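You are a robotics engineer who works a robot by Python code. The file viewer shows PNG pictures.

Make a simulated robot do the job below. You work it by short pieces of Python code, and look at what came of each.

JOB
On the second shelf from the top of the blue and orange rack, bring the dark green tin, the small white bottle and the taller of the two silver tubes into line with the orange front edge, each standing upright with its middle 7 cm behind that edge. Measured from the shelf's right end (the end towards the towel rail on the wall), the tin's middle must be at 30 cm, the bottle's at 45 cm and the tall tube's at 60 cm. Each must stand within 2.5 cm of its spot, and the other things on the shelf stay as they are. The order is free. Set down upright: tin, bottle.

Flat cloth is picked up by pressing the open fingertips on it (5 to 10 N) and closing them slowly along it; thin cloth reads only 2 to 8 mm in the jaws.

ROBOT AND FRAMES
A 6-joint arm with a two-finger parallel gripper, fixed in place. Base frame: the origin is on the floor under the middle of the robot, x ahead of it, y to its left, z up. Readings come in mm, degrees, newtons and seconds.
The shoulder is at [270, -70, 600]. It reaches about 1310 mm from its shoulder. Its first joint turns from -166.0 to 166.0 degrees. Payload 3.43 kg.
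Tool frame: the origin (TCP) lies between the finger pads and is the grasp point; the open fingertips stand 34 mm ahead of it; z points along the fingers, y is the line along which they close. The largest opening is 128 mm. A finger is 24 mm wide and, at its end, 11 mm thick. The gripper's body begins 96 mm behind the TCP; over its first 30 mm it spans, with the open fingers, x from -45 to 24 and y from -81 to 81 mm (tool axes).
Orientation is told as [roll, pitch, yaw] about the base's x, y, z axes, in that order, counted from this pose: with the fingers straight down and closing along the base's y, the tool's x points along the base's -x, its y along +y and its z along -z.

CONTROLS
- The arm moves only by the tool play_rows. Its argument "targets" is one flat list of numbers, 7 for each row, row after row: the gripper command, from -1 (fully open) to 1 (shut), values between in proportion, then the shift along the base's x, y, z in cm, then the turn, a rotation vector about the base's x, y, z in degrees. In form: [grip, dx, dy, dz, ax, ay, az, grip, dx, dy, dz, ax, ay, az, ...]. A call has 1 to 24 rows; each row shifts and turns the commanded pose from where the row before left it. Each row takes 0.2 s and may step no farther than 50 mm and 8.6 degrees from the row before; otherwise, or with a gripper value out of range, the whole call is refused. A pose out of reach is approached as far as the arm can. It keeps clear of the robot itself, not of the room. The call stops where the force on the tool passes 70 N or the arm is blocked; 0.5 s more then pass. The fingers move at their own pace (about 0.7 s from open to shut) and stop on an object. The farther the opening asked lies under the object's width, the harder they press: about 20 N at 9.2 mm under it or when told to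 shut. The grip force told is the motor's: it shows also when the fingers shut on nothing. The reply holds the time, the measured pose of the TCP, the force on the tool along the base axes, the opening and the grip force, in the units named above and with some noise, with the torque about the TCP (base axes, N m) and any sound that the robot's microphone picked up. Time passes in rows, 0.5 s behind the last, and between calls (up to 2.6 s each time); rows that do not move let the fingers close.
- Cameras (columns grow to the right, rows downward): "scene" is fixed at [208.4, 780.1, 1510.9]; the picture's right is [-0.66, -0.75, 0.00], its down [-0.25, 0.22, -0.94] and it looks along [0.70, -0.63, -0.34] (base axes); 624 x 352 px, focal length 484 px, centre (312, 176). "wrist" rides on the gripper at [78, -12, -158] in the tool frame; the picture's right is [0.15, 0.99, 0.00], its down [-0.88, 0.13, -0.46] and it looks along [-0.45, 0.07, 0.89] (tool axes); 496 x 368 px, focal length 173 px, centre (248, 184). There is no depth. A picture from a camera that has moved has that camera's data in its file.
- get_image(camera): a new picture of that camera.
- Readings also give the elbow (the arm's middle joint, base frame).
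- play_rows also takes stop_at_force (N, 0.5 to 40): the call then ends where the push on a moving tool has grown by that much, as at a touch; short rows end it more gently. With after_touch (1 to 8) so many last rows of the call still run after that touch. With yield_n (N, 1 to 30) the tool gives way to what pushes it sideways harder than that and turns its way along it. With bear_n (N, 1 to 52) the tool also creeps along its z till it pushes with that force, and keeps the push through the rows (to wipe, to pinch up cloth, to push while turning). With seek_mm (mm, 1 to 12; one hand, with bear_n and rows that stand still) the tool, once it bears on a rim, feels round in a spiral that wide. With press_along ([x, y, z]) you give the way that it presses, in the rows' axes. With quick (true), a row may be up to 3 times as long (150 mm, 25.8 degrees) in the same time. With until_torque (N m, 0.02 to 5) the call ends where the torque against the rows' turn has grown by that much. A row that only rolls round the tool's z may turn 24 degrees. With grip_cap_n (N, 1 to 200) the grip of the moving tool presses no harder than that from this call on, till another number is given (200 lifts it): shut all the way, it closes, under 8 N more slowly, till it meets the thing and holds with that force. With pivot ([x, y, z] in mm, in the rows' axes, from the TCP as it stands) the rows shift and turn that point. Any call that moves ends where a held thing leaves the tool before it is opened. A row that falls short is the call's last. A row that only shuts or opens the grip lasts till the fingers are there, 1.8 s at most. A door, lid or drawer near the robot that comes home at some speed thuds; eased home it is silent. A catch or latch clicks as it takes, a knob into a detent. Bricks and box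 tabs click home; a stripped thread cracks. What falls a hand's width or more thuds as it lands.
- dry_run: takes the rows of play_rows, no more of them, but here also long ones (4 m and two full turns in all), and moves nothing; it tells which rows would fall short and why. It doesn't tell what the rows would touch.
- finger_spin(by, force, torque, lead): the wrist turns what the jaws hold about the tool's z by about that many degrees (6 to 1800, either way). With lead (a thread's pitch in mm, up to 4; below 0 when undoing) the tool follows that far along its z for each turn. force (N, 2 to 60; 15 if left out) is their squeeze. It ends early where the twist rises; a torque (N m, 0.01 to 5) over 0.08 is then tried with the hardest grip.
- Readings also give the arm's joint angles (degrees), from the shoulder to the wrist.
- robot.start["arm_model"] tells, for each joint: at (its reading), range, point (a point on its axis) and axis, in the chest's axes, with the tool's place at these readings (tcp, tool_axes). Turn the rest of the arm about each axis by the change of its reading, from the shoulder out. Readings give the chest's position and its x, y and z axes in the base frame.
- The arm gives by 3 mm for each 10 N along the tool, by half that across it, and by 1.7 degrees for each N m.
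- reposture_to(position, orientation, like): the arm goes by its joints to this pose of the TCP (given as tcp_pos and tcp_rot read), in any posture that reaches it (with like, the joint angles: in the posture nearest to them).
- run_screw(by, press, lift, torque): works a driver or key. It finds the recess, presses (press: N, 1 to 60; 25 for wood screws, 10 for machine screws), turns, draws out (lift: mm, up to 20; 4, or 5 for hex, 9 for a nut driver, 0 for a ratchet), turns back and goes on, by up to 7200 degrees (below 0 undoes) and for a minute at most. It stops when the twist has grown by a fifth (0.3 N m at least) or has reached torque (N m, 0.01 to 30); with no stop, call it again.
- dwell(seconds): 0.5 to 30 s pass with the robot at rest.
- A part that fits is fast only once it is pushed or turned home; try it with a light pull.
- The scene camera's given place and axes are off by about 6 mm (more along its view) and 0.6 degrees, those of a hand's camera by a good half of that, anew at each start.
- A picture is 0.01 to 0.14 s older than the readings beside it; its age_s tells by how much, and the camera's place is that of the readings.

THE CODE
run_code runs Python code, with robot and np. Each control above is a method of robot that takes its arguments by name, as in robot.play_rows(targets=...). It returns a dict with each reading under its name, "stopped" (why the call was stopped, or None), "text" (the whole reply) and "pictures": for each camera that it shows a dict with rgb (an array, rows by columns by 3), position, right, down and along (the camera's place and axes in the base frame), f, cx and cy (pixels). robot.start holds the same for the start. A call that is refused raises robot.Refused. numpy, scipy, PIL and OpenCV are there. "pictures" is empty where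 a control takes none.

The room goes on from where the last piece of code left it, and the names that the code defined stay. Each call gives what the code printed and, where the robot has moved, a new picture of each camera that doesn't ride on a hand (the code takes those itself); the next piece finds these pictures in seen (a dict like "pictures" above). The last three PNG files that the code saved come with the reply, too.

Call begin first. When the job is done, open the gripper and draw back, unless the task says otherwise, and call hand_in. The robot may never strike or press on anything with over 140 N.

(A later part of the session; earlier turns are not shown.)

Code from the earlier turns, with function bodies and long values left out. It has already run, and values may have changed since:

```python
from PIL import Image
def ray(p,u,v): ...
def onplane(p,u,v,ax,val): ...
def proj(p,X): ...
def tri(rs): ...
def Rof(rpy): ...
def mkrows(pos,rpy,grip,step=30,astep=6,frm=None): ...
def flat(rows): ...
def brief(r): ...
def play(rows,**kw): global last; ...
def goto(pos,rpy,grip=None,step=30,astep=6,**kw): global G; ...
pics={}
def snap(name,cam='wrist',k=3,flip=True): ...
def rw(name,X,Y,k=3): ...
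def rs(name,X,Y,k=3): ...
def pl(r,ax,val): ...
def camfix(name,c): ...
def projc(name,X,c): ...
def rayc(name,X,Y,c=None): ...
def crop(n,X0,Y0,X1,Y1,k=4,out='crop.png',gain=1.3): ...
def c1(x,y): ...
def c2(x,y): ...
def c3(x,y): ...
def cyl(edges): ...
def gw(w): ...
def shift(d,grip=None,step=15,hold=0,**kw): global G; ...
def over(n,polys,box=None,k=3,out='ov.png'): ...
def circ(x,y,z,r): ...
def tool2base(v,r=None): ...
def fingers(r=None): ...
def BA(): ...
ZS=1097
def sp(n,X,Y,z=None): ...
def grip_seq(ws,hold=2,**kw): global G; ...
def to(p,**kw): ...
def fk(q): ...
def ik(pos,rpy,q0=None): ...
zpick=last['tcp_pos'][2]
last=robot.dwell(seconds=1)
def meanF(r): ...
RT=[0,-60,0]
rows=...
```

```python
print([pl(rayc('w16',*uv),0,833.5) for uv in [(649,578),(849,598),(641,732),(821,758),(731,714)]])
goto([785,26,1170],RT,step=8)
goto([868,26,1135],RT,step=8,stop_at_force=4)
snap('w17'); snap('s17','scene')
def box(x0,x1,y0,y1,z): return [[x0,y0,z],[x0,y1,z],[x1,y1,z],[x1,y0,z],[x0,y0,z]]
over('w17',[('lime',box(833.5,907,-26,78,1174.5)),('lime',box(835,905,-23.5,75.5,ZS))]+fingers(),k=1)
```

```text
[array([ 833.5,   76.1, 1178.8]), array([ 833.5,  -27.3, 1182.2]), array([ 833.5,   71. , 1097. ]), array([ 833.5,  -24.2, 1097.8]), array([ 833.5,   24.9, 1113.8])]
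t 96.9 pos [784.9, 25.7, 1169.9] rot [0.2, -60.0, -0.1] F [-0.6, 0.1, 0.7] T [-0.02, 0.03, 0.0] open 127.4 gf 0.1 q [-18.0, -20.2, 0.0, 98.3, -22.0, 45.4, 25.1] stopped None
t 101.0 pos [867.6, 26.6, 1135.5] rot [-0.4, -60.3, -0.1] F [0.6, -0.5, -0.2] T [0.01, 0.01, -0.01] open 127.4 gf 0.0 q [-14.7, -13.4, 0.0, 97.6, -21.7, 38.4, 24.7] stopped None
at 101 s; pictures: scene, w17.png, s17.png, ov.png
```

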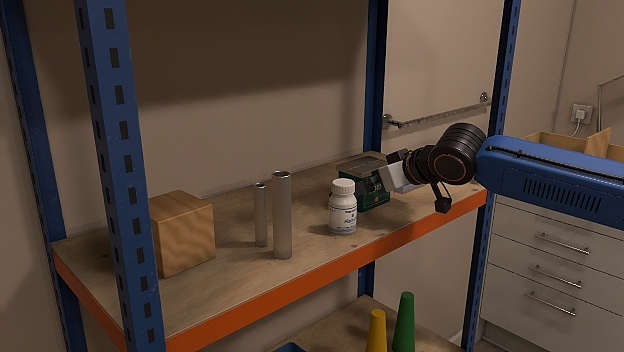

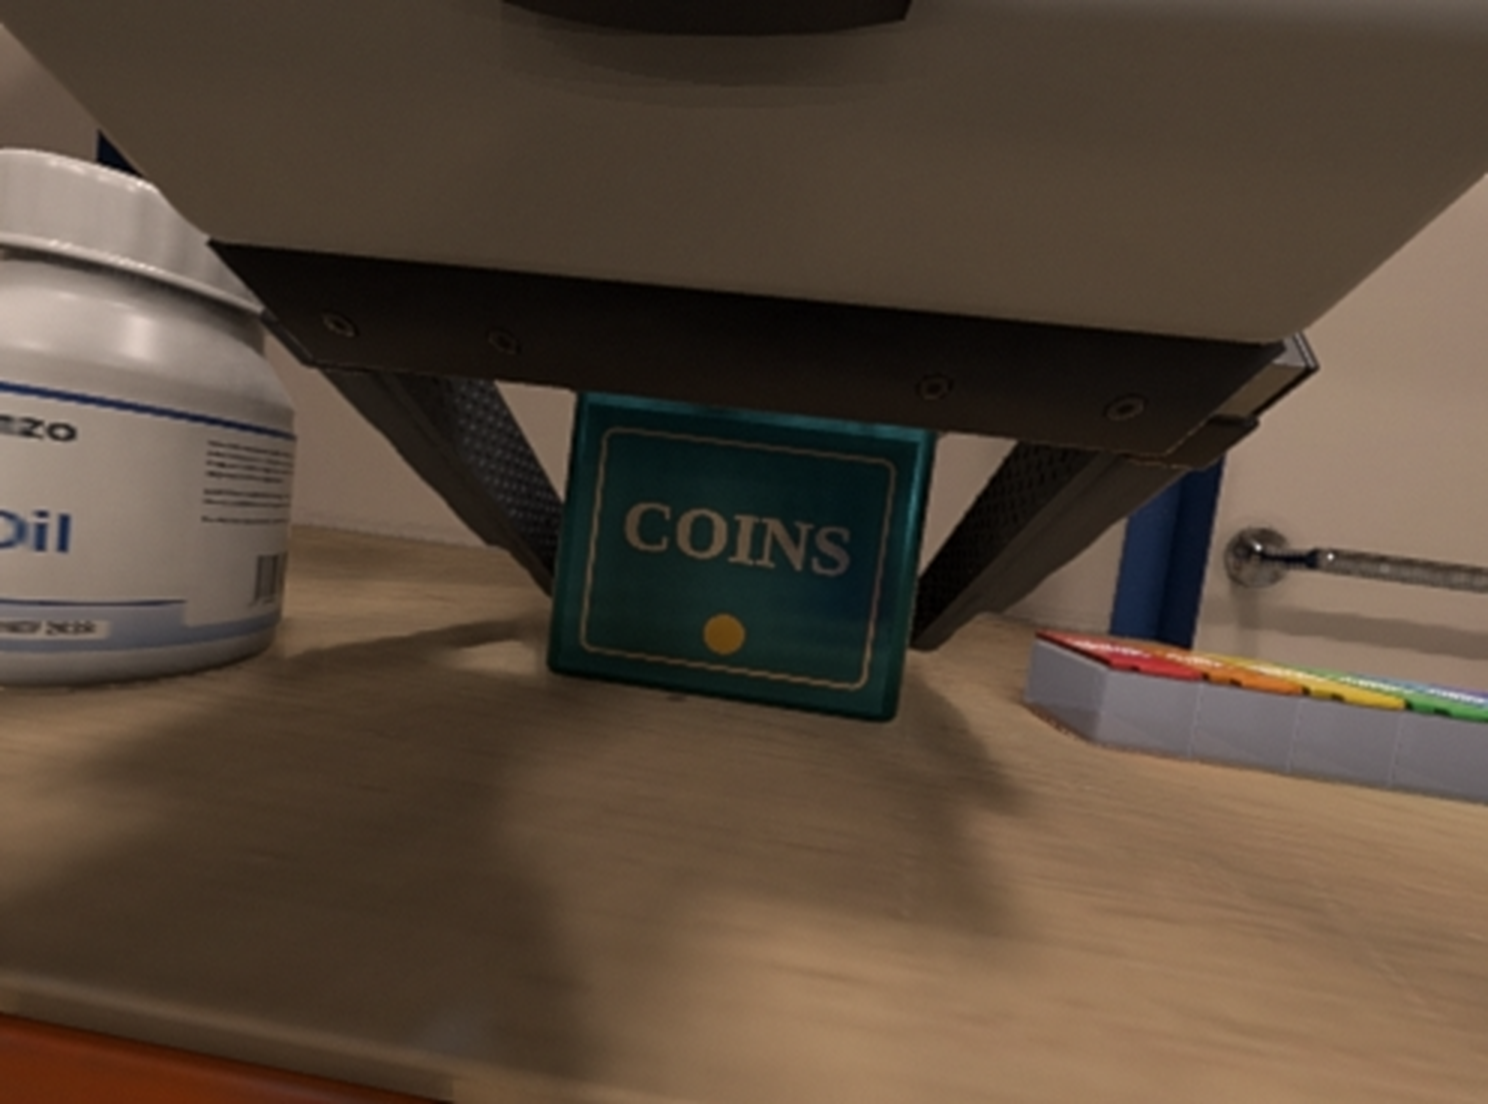

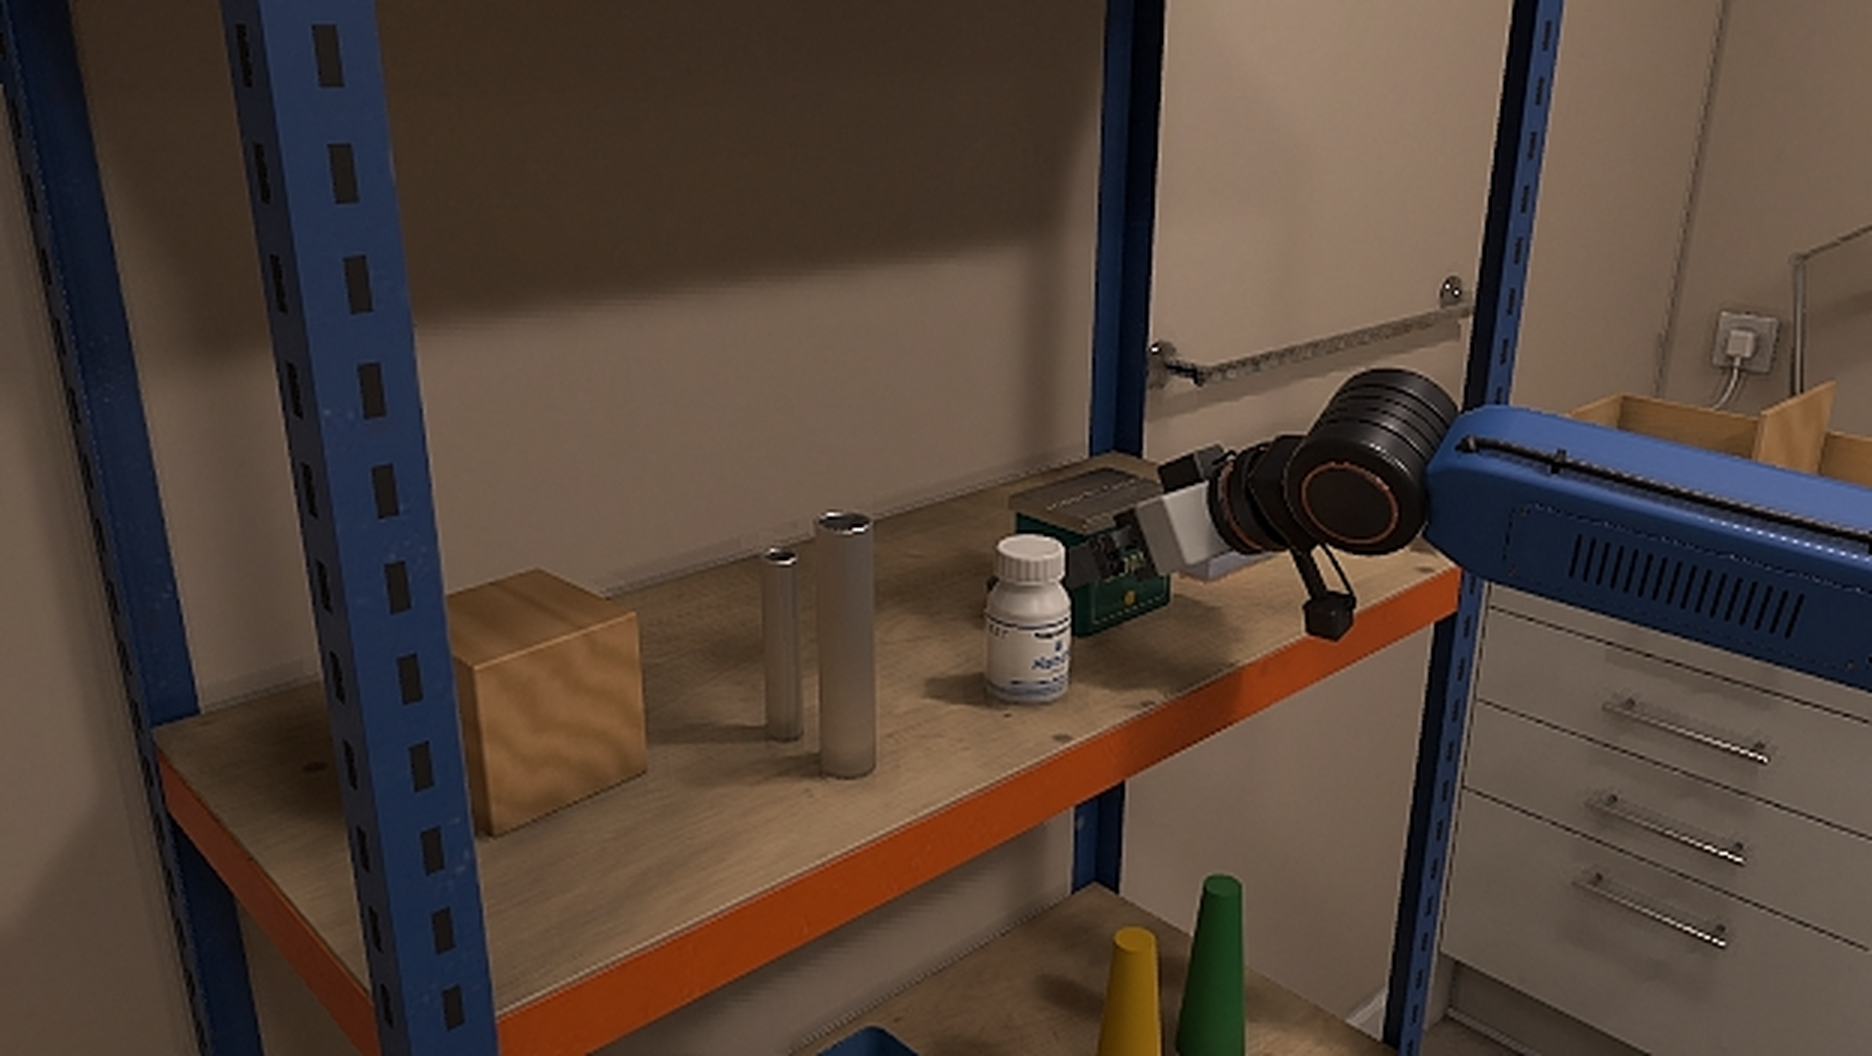

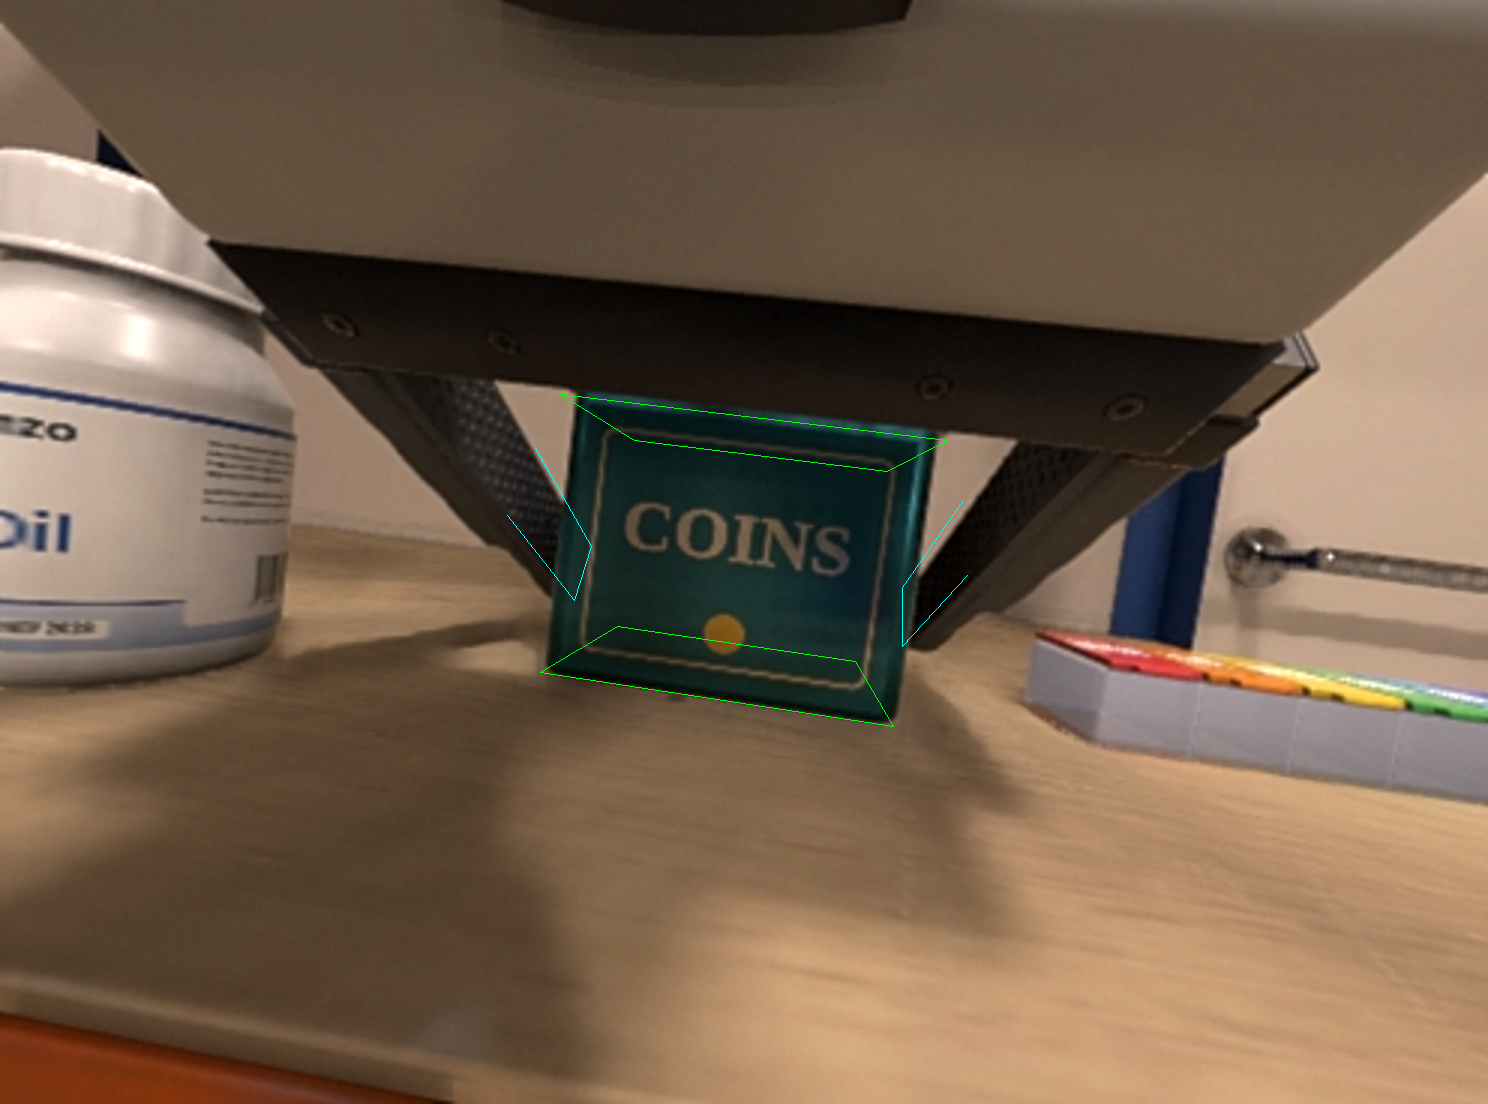

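```python
shift([0,-1.5,0])
grip_seq([118,110,106,102,98,94,90,86,82],hold=3)
zpick=last['tcp_pos'][2]; ppick=np.array(last['tcp_pos'])
if 92<last['opening']<105:
    shift([0,0,12],step=3,hold=3)
snap('w18'); snap('s18','scene'); crop('s18',950,400,1400,740,3,'c1.png')
```

```text
t 101.7 pos [868.7, 25.2, 1134.9] rot [-0.4, -60.3, -0.1] F [0.4, 0.3, -0.6] T [0.01, -0.02, 0.01] open 127.4 gf 0.0 q [-14.5, -13.4, 0.0, 97.6, -21.4, 38.3, 24.5] stopped None
t 105.3 pos [868.4, 24.8, 1135.4] rot [0.0, -60.1, -0.4] F [-0.6, 0.2, 0.6] T [0.16, 0.15, 0.05] open 99.9 gf 19.7 q [-14.4, -13.4, 0.0, 97.4, -20.9, 38.5, 24.1] stopped None
   > mean force: [0.03, -0.18, 0.26]
t 106.8 pos [869.0, 23.7, 1146.3] rot [-0.7, -60.2, 0.0] F [0.7, 0.4, -4.2] T [0.0, 0.01, 0.0] open 99.9 gf 19.8 q [-14.4, -13.2, 0.0, 95.9, -20.7, 39.6, 23.5] stopped None
   > mean force: [0.21, -0.19, -3.73]
at 107 s; pictures: scene, w18.png, s18.png, c1.png
```

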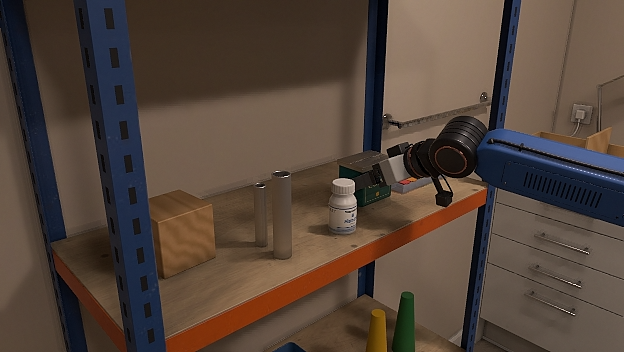

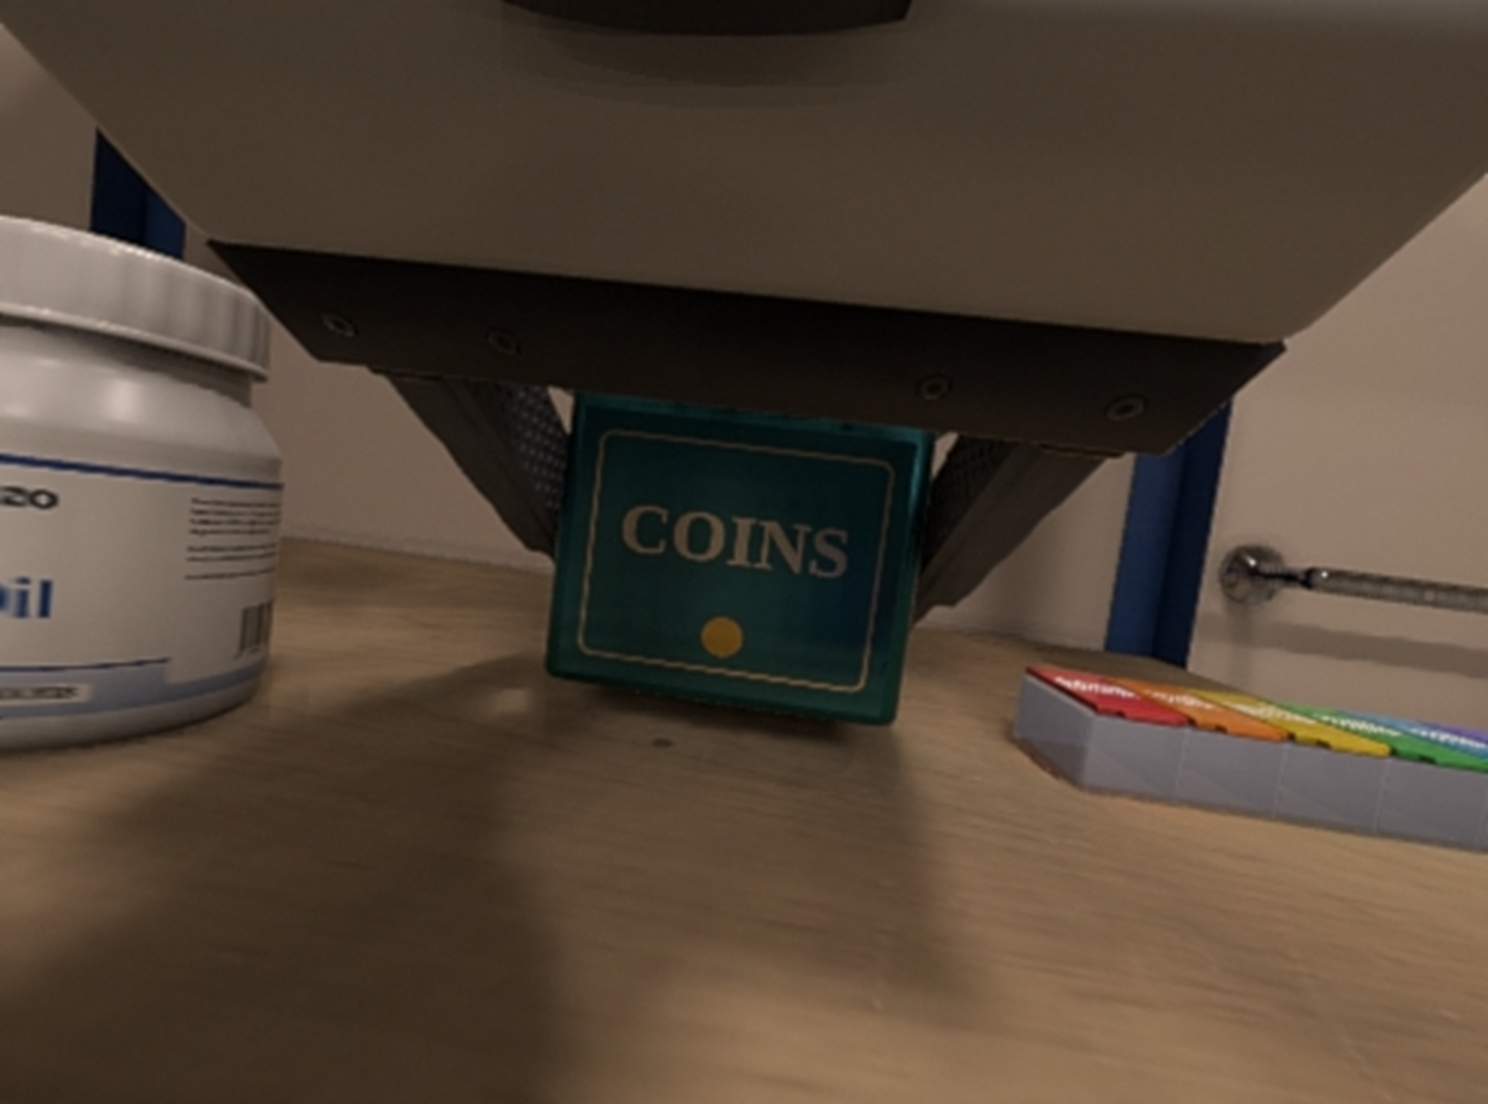

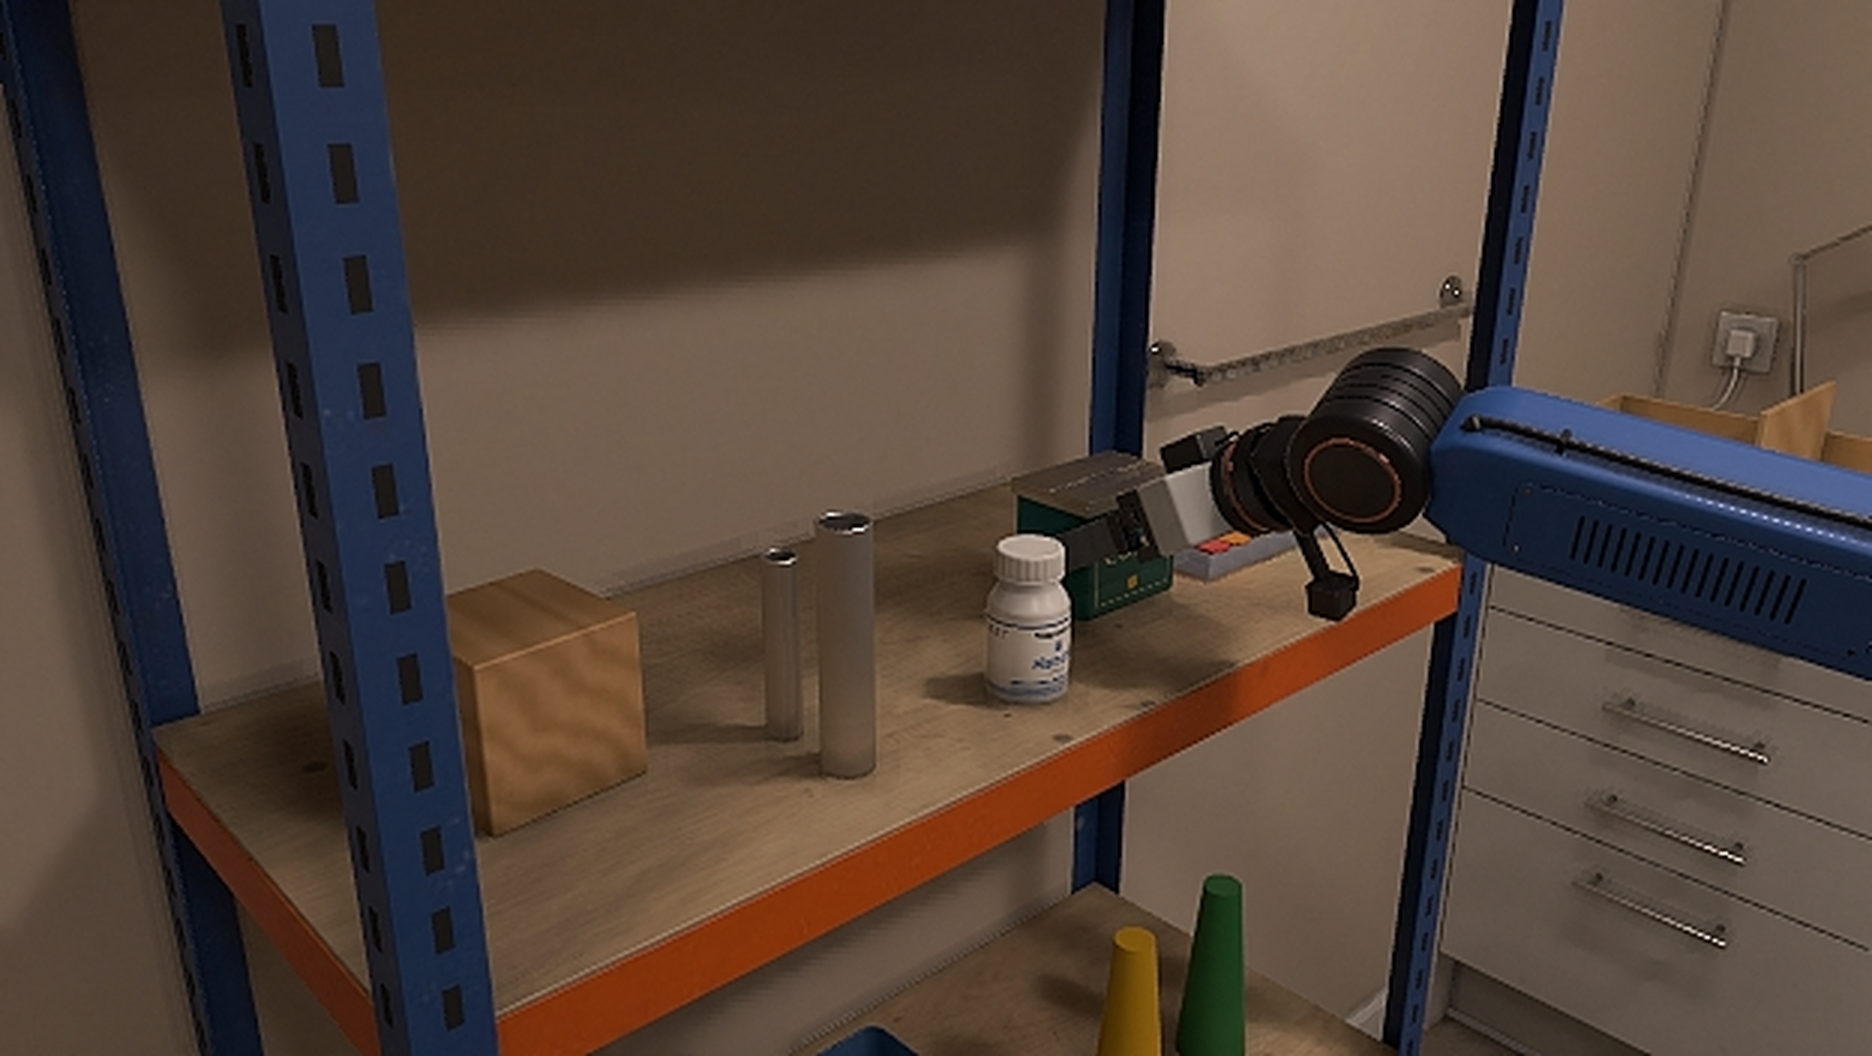

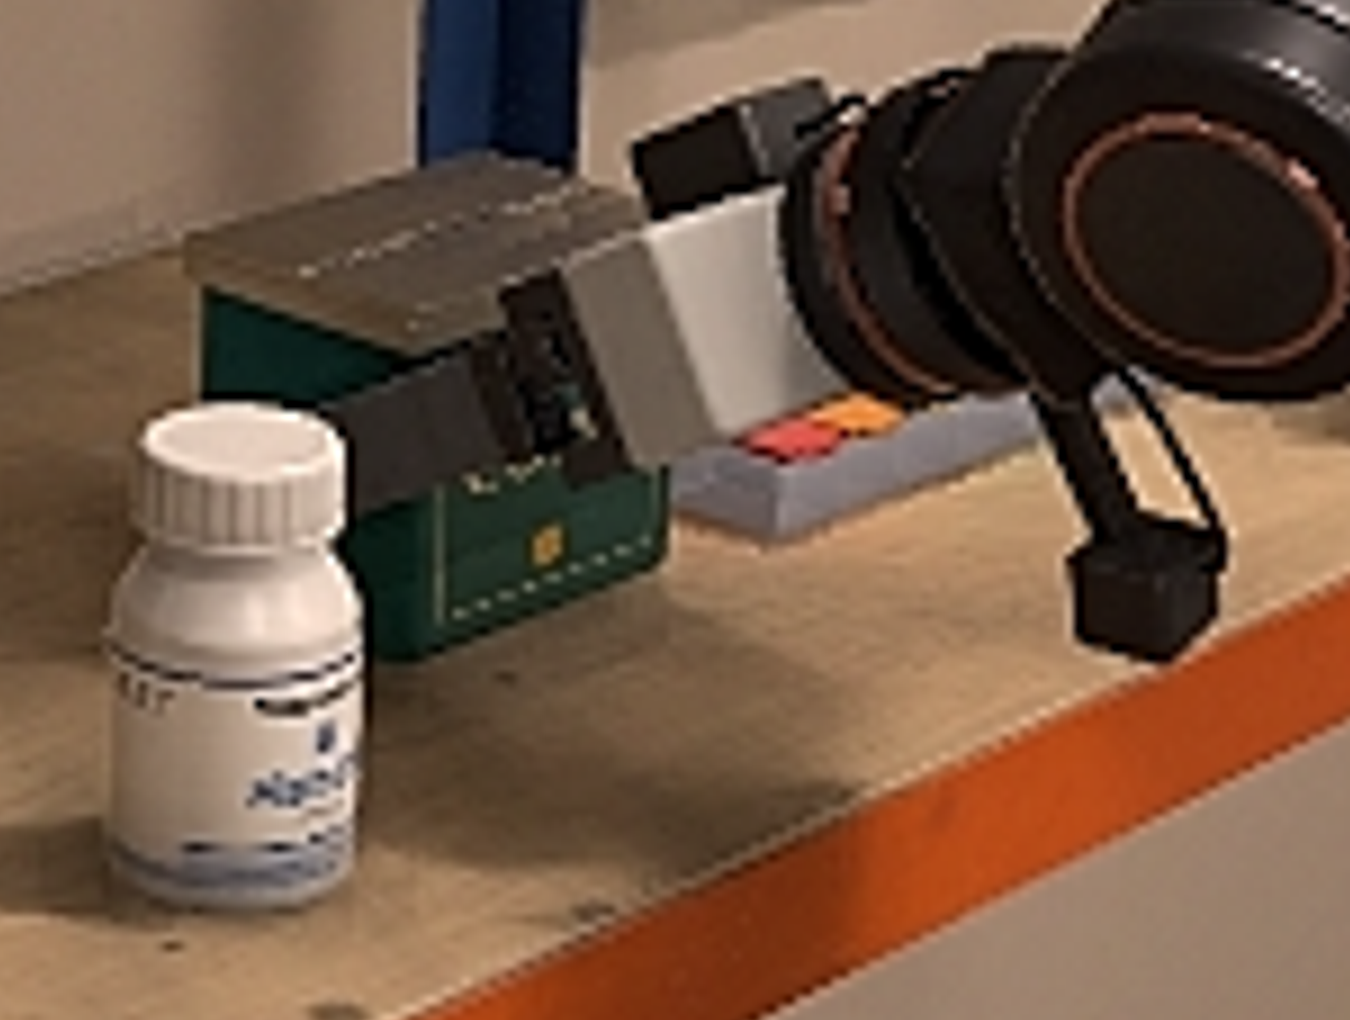

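```python
to([825,18,1150],step=6)
to([801,7,1148],step=6)
to([801,7,1141],step=3,hold=2)
shift([0,0,-9],step=0.6,stop_at_force=3.5)
last=robot.dwell(seconds=1); brief(last); print(zpick)
for i in range(6):
    if meanF(last)[2]>-0.3: break
    shift([0,0,-0.6],step=0.3,hold=4)
snap('w19')
```

```text
t 108.8 pos [823.1, 18.2, 1152.9] rot [-0.7, -60.2, 0.0] F [0.5, -0.1, -4.2] T [0.02, -0.02, -0.01] open 99.9 gf 19.7 q [-15.3, -17.4, 0.0, 98.7, -21.3, 41.3, 24.0] stopped None
t 110.3 pos [803.3, 8.5, 1147.5] rot [-0.7, -60.2, 0.0] F [-0.4, -0.3, -3.2] T [-0.01, -0.03, -0.03] open 99.9 gf 19.9 q [-14.5, -19.8, 0.0, 101.0, -20.3, 41.1, 22.8] stopped None
t 111.4 pos [797.9, 4.8, 1139.6] rot [-0.7, -60.2, 0.0] F [0.2, 0.2, -3.2] T [-0.03, 0.03, -0.01] open 99.9 gf 19.6 q [-14.3, -20.3, 0.0, 102.1, -20.2, 40.4, 22.8] stopped None
   > mean force: [-0.25, -0.29, -3.69]
t 114.0 pos [799.6, 6.6, 1136.0] rot [-0.7, -60.2, 0.0] F [0.3, 0.4, -2.8] T [0.0, -0.02, 0.01] open 99.9 gf 19.9 q [-14.4, -20.3, 0.0, 102.6, -20.6, 40.0, 23.2] stopped stopped in row 10: the force on the tool changed by as much as was asked; the commanded pose now lies on the row's line, as far along as the tool got
   > stopped in row 10: the force on the tool changed by as much as was asked; the commanded pose now lies on the row's line, as far along as the tool got
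t 115.0 pos [799.1, 7.0, 1135.8] rot [-0.4, -60.2, -0.2] F [0.0, -0.1, -1.7] T [0.09, 0.04, -0.01] open 99.9 gf 20.6 q [-14.4, -20.4, 0.0, 102.7, -20.4, 40.0, 23.2] stopped None
   > mean force: [-0.08, 0.34, -2.58]
1135.4
t 116.3 pos [799.5, 6.9, 1135.7] rot [-0.2, -60.2, -0.2] F [0.3, -0.2, -0.4] T [0.1, 0.11, 0.05] open 99.9 gf 19.5 q [-14.3, -20.3, 0.0, 102.6, -20.1, 40.1, 23.0] stopped None
   > mean force: [-0.75, -0.31, -1.38]
t 117.6 pos [798.4, 6.2, 1135.1] rot [0.0, -59.9, -0.4] F [-0.2, 1.6, 2.4] T [0.17, 0.18, -0.03] open 99.9 gf 20.5 q [-14.2, -20.3, 0.0, 102.6, -20.0, 40.2, 23.0] stopped None
   > mean force: [0.85, 0.61, 2.62]
at 118 s; pictures: scene, w19.png
```

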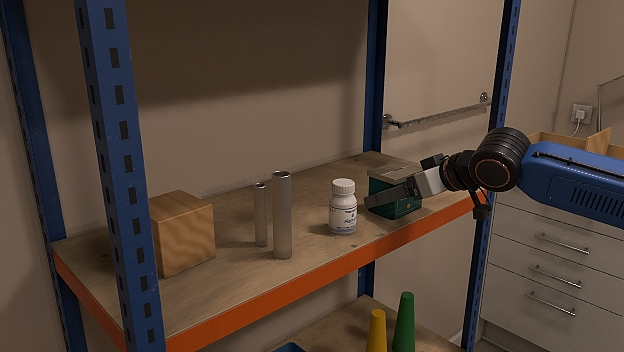

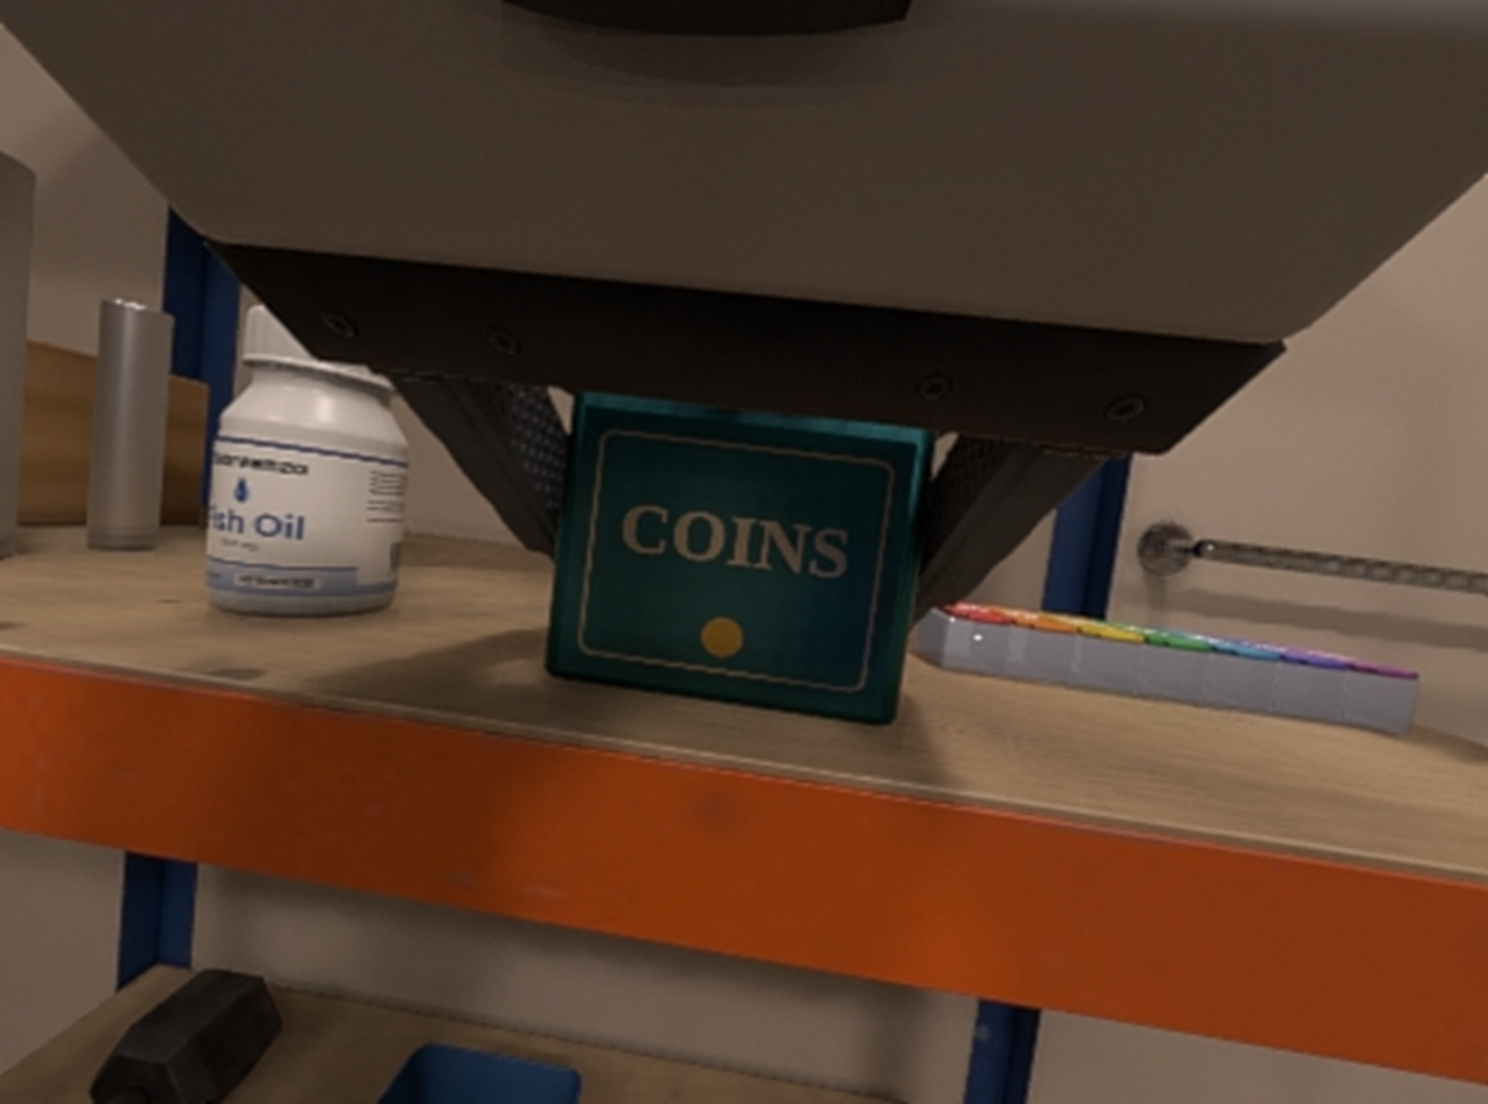

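```python
grip_seq([90,94,98,102,106,112,122],hold=3)
shift([-100,0,45],step=7)
goto([680,10,1270],[0,-40,0],-1,step=15,astep=4)
snap('f1')
goto([680,200,1290],[0,-35,0],step=20,astep=4)
snap('f2')
snap('fs','scene')
```

```text
t 121.2 pos [800.7, 6.0, 1136.2] rot [0.0, -59.9, -0.5] F [-0.1, -0.3, 0.3] T [0.02, -0.02, -0.01] open 121.9 gf 0.0 q [-14.2, -20.2, 0.0, 102.4, -19.9, 40.3, 22.9] stopped None
   > mean force: [-0.16, -0.03, -0.32]
t 124.8 pos [701.1, 5.9, 1178.3] rot [0.0, -59.9, -0.5] F [-0.3, -0.8, -1.0] T [0.0, 0.02, 0.0] open 121.9 gf 0.2 q [-20.5, -28.0, 0.0, 101.8, -23.8, 50.4, 26.5] stopped None
t 126.7 pos [681.4, 9.6, 1270.6] rot [-0.1, -40.0, 0.3] F [-0.6, -0.4, 0.5] T [0.01, 0.0, 0.04] open 128.1 gf 0.1 q [-18.1, -16.9, 0.0, 73.7, -11.5, 84.6, 14.9] stopped None
t 129.3 pos [678.6, 199.9, 1290.0] rot [0.1, -35.2, 0.2] F [0.3, 0.2, 0.2] T [0.0, -0.05, 0.0] open 128.1 gf 0.1 q [-45.8, -3.6, 0.0, 57.6, -24.7, 98.8, 35.9] stopped None
at 129 s; pictures: scene, f1.png, f2.png, fs.png
```

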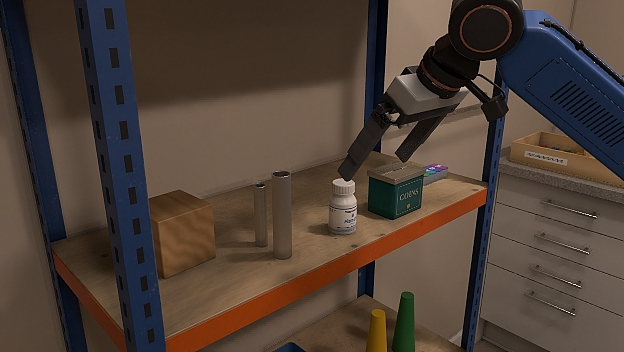

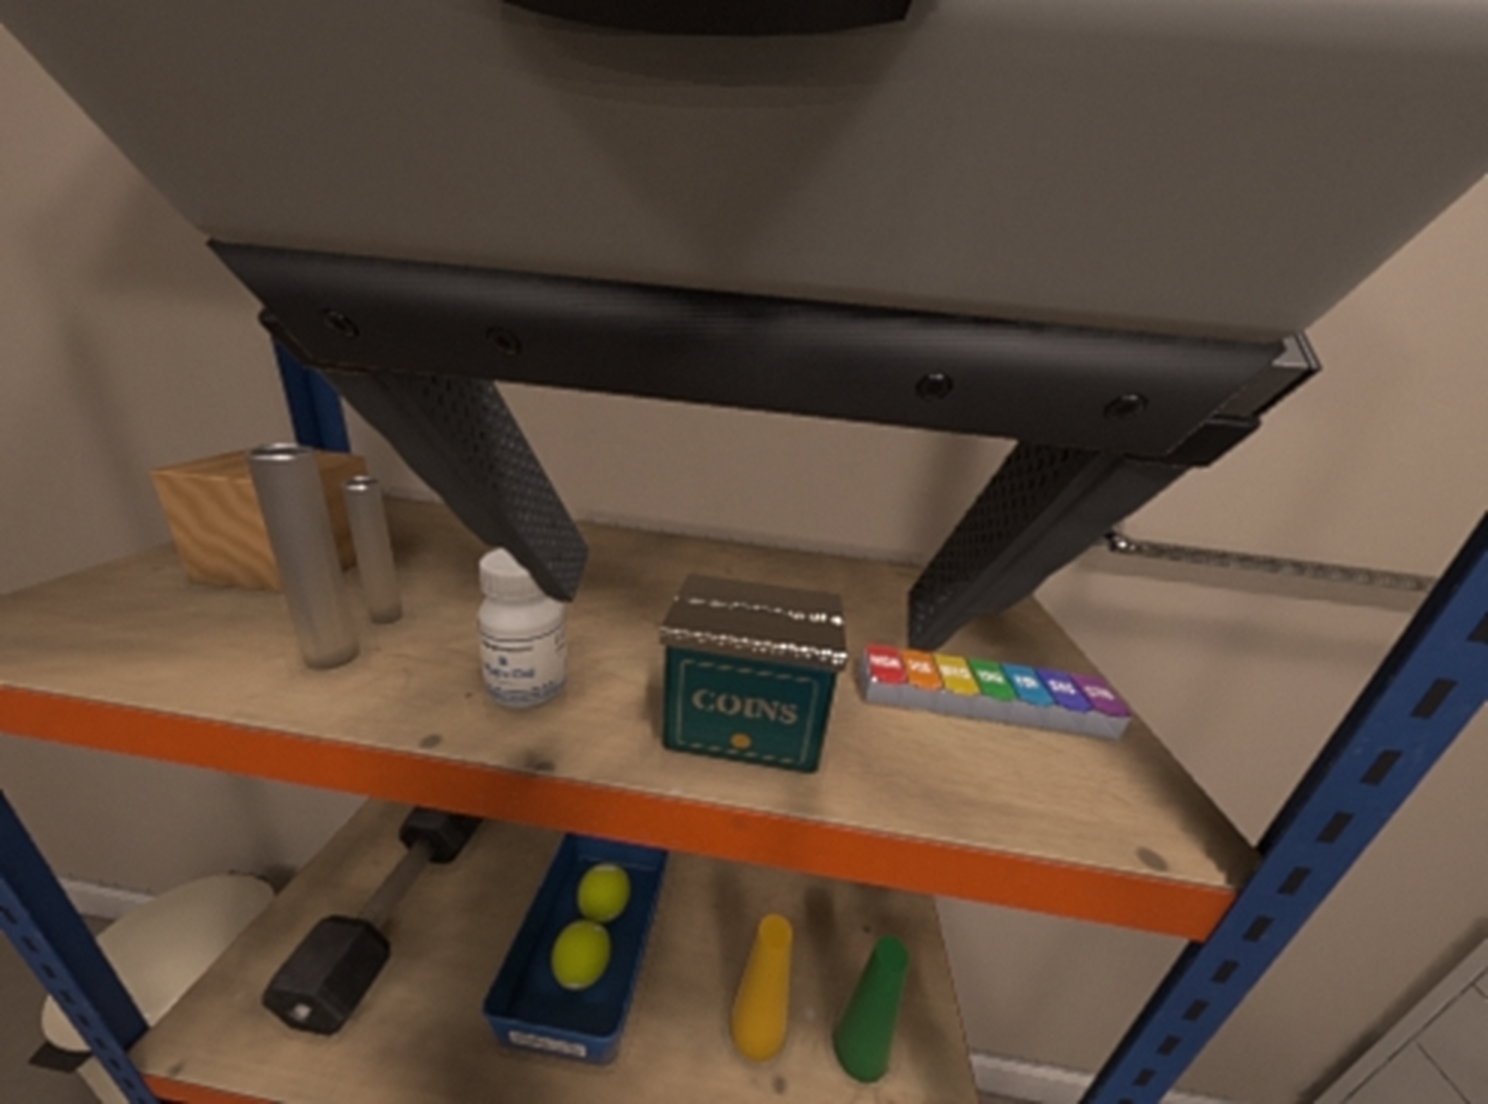

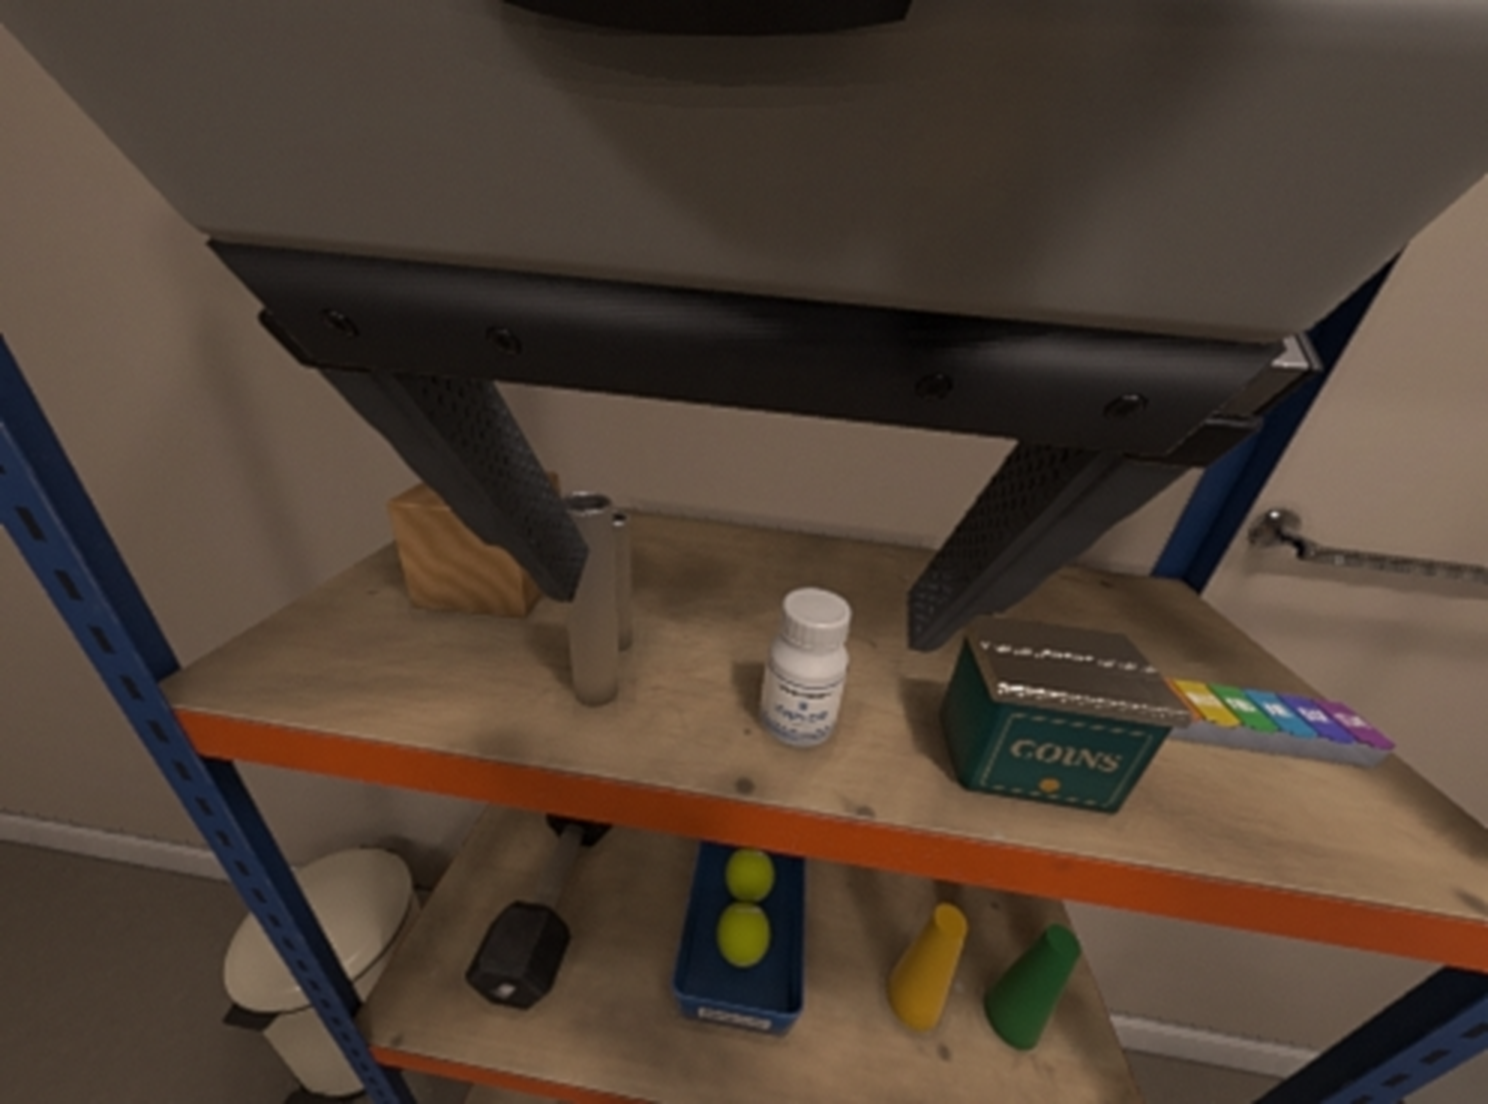

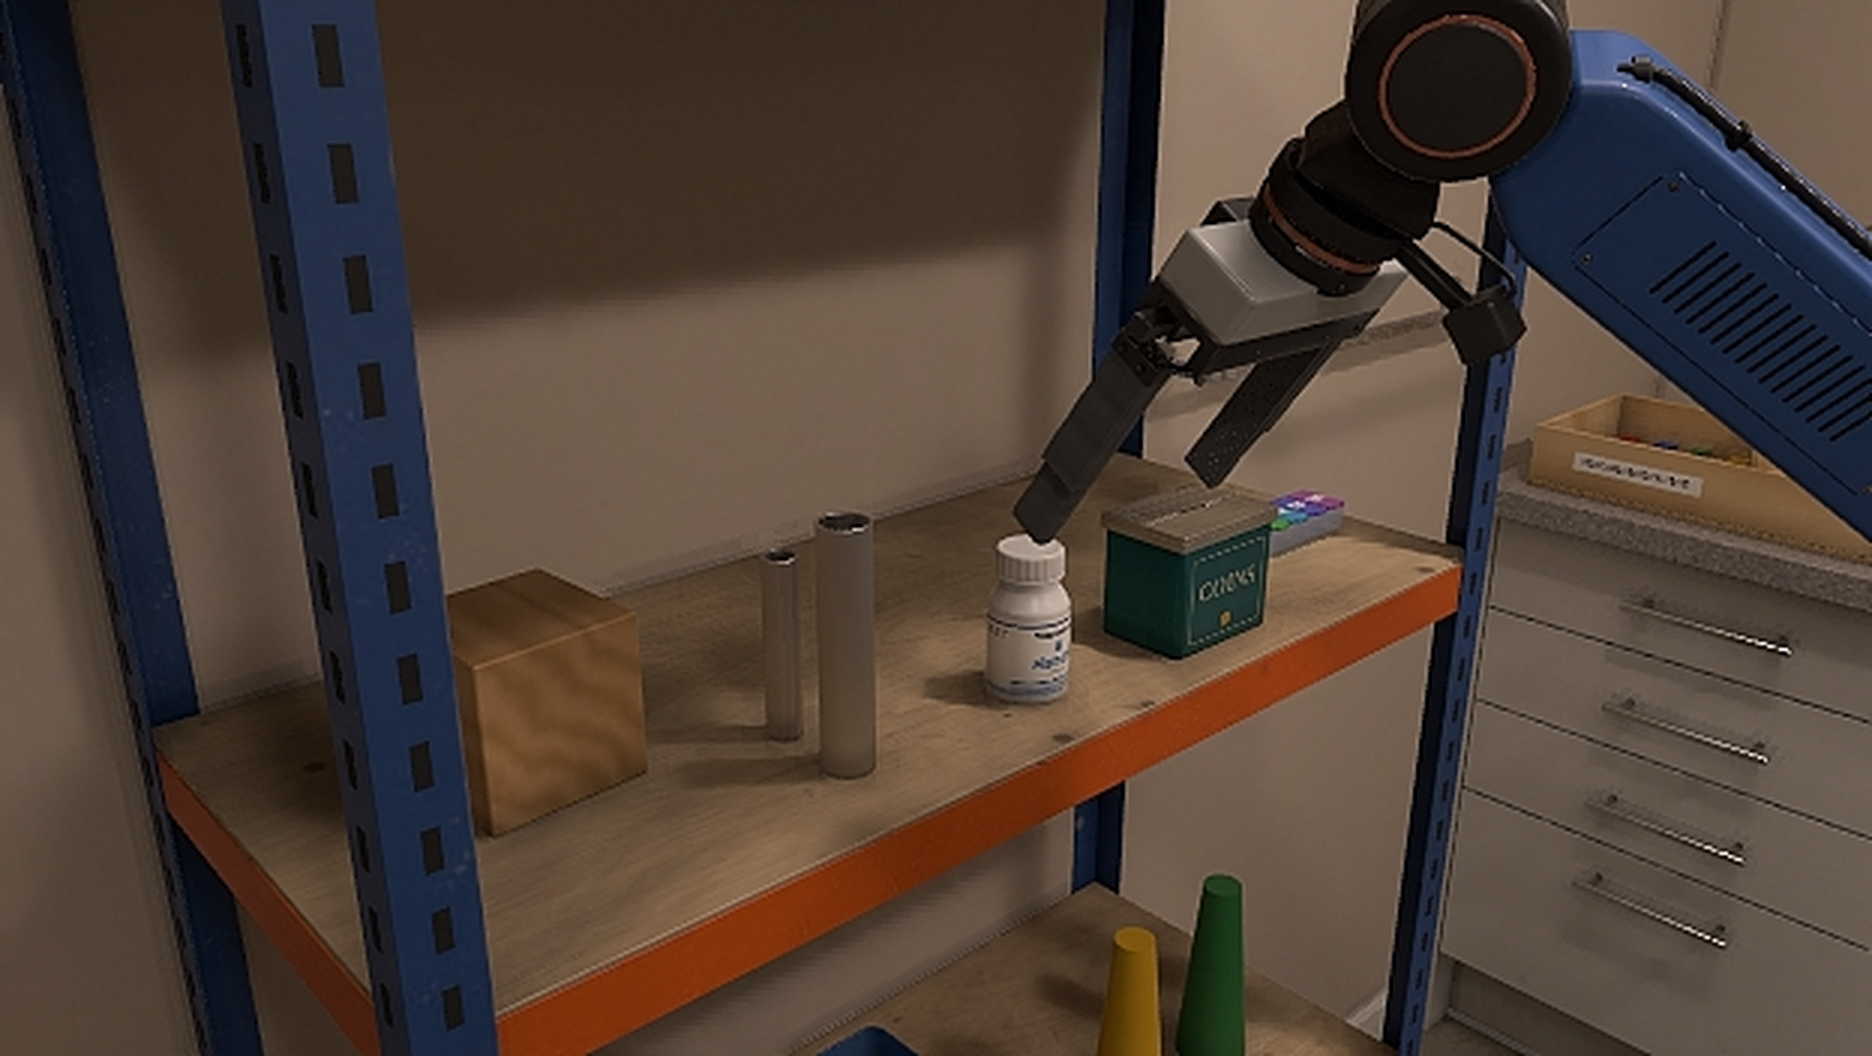

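```python
fe=[sp('f1',*a) for a in [(0,686),(600,779),(1232,892)]]+[sp('f2',*a) for a in [(178,710),(800,808),(1487,919)]]
re=[sp('f1',*a) for a in [(1035,598),(1135,717),(1258,852)]]
print('front',fe,'\nright',re)
XF=np.mean([p[0] for p in fe]); YR=np.mean([p[1] for p in re])
tube=tri([rayc('f1',281,453),rayc('f2',587,501),rayc('fs',844,521)])
bot=tri([rayc('f2',817,606),rayc('fs',1030,546)])
tin=np.mean([pl(rayc('f1',*a),2,1186) for a in [(661,629),(847,656),(841,596),(686,576)]],0)
tin2=np.mean([pl(rayc('f2',*a),2,1186) for a in [(994,690),(1189,716),(1123,634),(967,617)]],0)
for n,p in [('tin',tin),('tin(f2)',tin2),('bottle',bot[0]),('tube',tube[0])]: print(n,p,'behind edge %.0f, from right end %.0f'%(p[0]-XF,p[1]-YR))
goto([560,40,1280],[0,-35,0],-1,step=20)
last=robot.dwell(seconds=2)
snap('fs2','scene')
a=pics['scene1']['rgb'].astype(float);b=pics['fs2']['rgb'].astype(float)
Image.fromarray(np.vstack([b,np.clip(np.abs(a-b)*4,0,255)]).astype(np.uint8)).resize((1248,1408),Image.LANCZOS).save('diff.png')
```

```text
front [array([ 728.9,  458.5, 1097. ]), array([ 734.4,   81.2, 1097. ]), array([ 730. , -258.9, 1097. ]), array([ 729.7,  558.2, 1097. ]), array([ 732.6,  155.2, 1097. ]), array([ 733.4, -223.9, 1097. ])] 
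right [array([1068.4, -290.9, 1097. ]), array([ 871.5, -288.9, 1097. ]), array([ 759.2, -293.7, 1097. ])]
tin [ 794.6    4.7 1186. ] behind edge 63, from right end 296
tin(f2) [ 794.8    8.1 1186. ] behind edge 63, from right end 299
bottle [ 803.8  159.4 1194.9] behind edge 72, from right end 451
tube [ 803.9  306.4 1245.2] behind edge 72, from right end 598
t 131.7 pos [559.1, 39.4, 1279.8] rot [-0.2, -35.0, -0.1] F [0.2, -0.3, -0.7] T [0.0, 0.0, -0.02] open 128.1 gf 0.1 q [-38.0, -21.8, 0.0, 73.2, -21.2, 99.1, 29.2] stopped None
at 134 s; pictures: scene, fs2.png, diff.png
```

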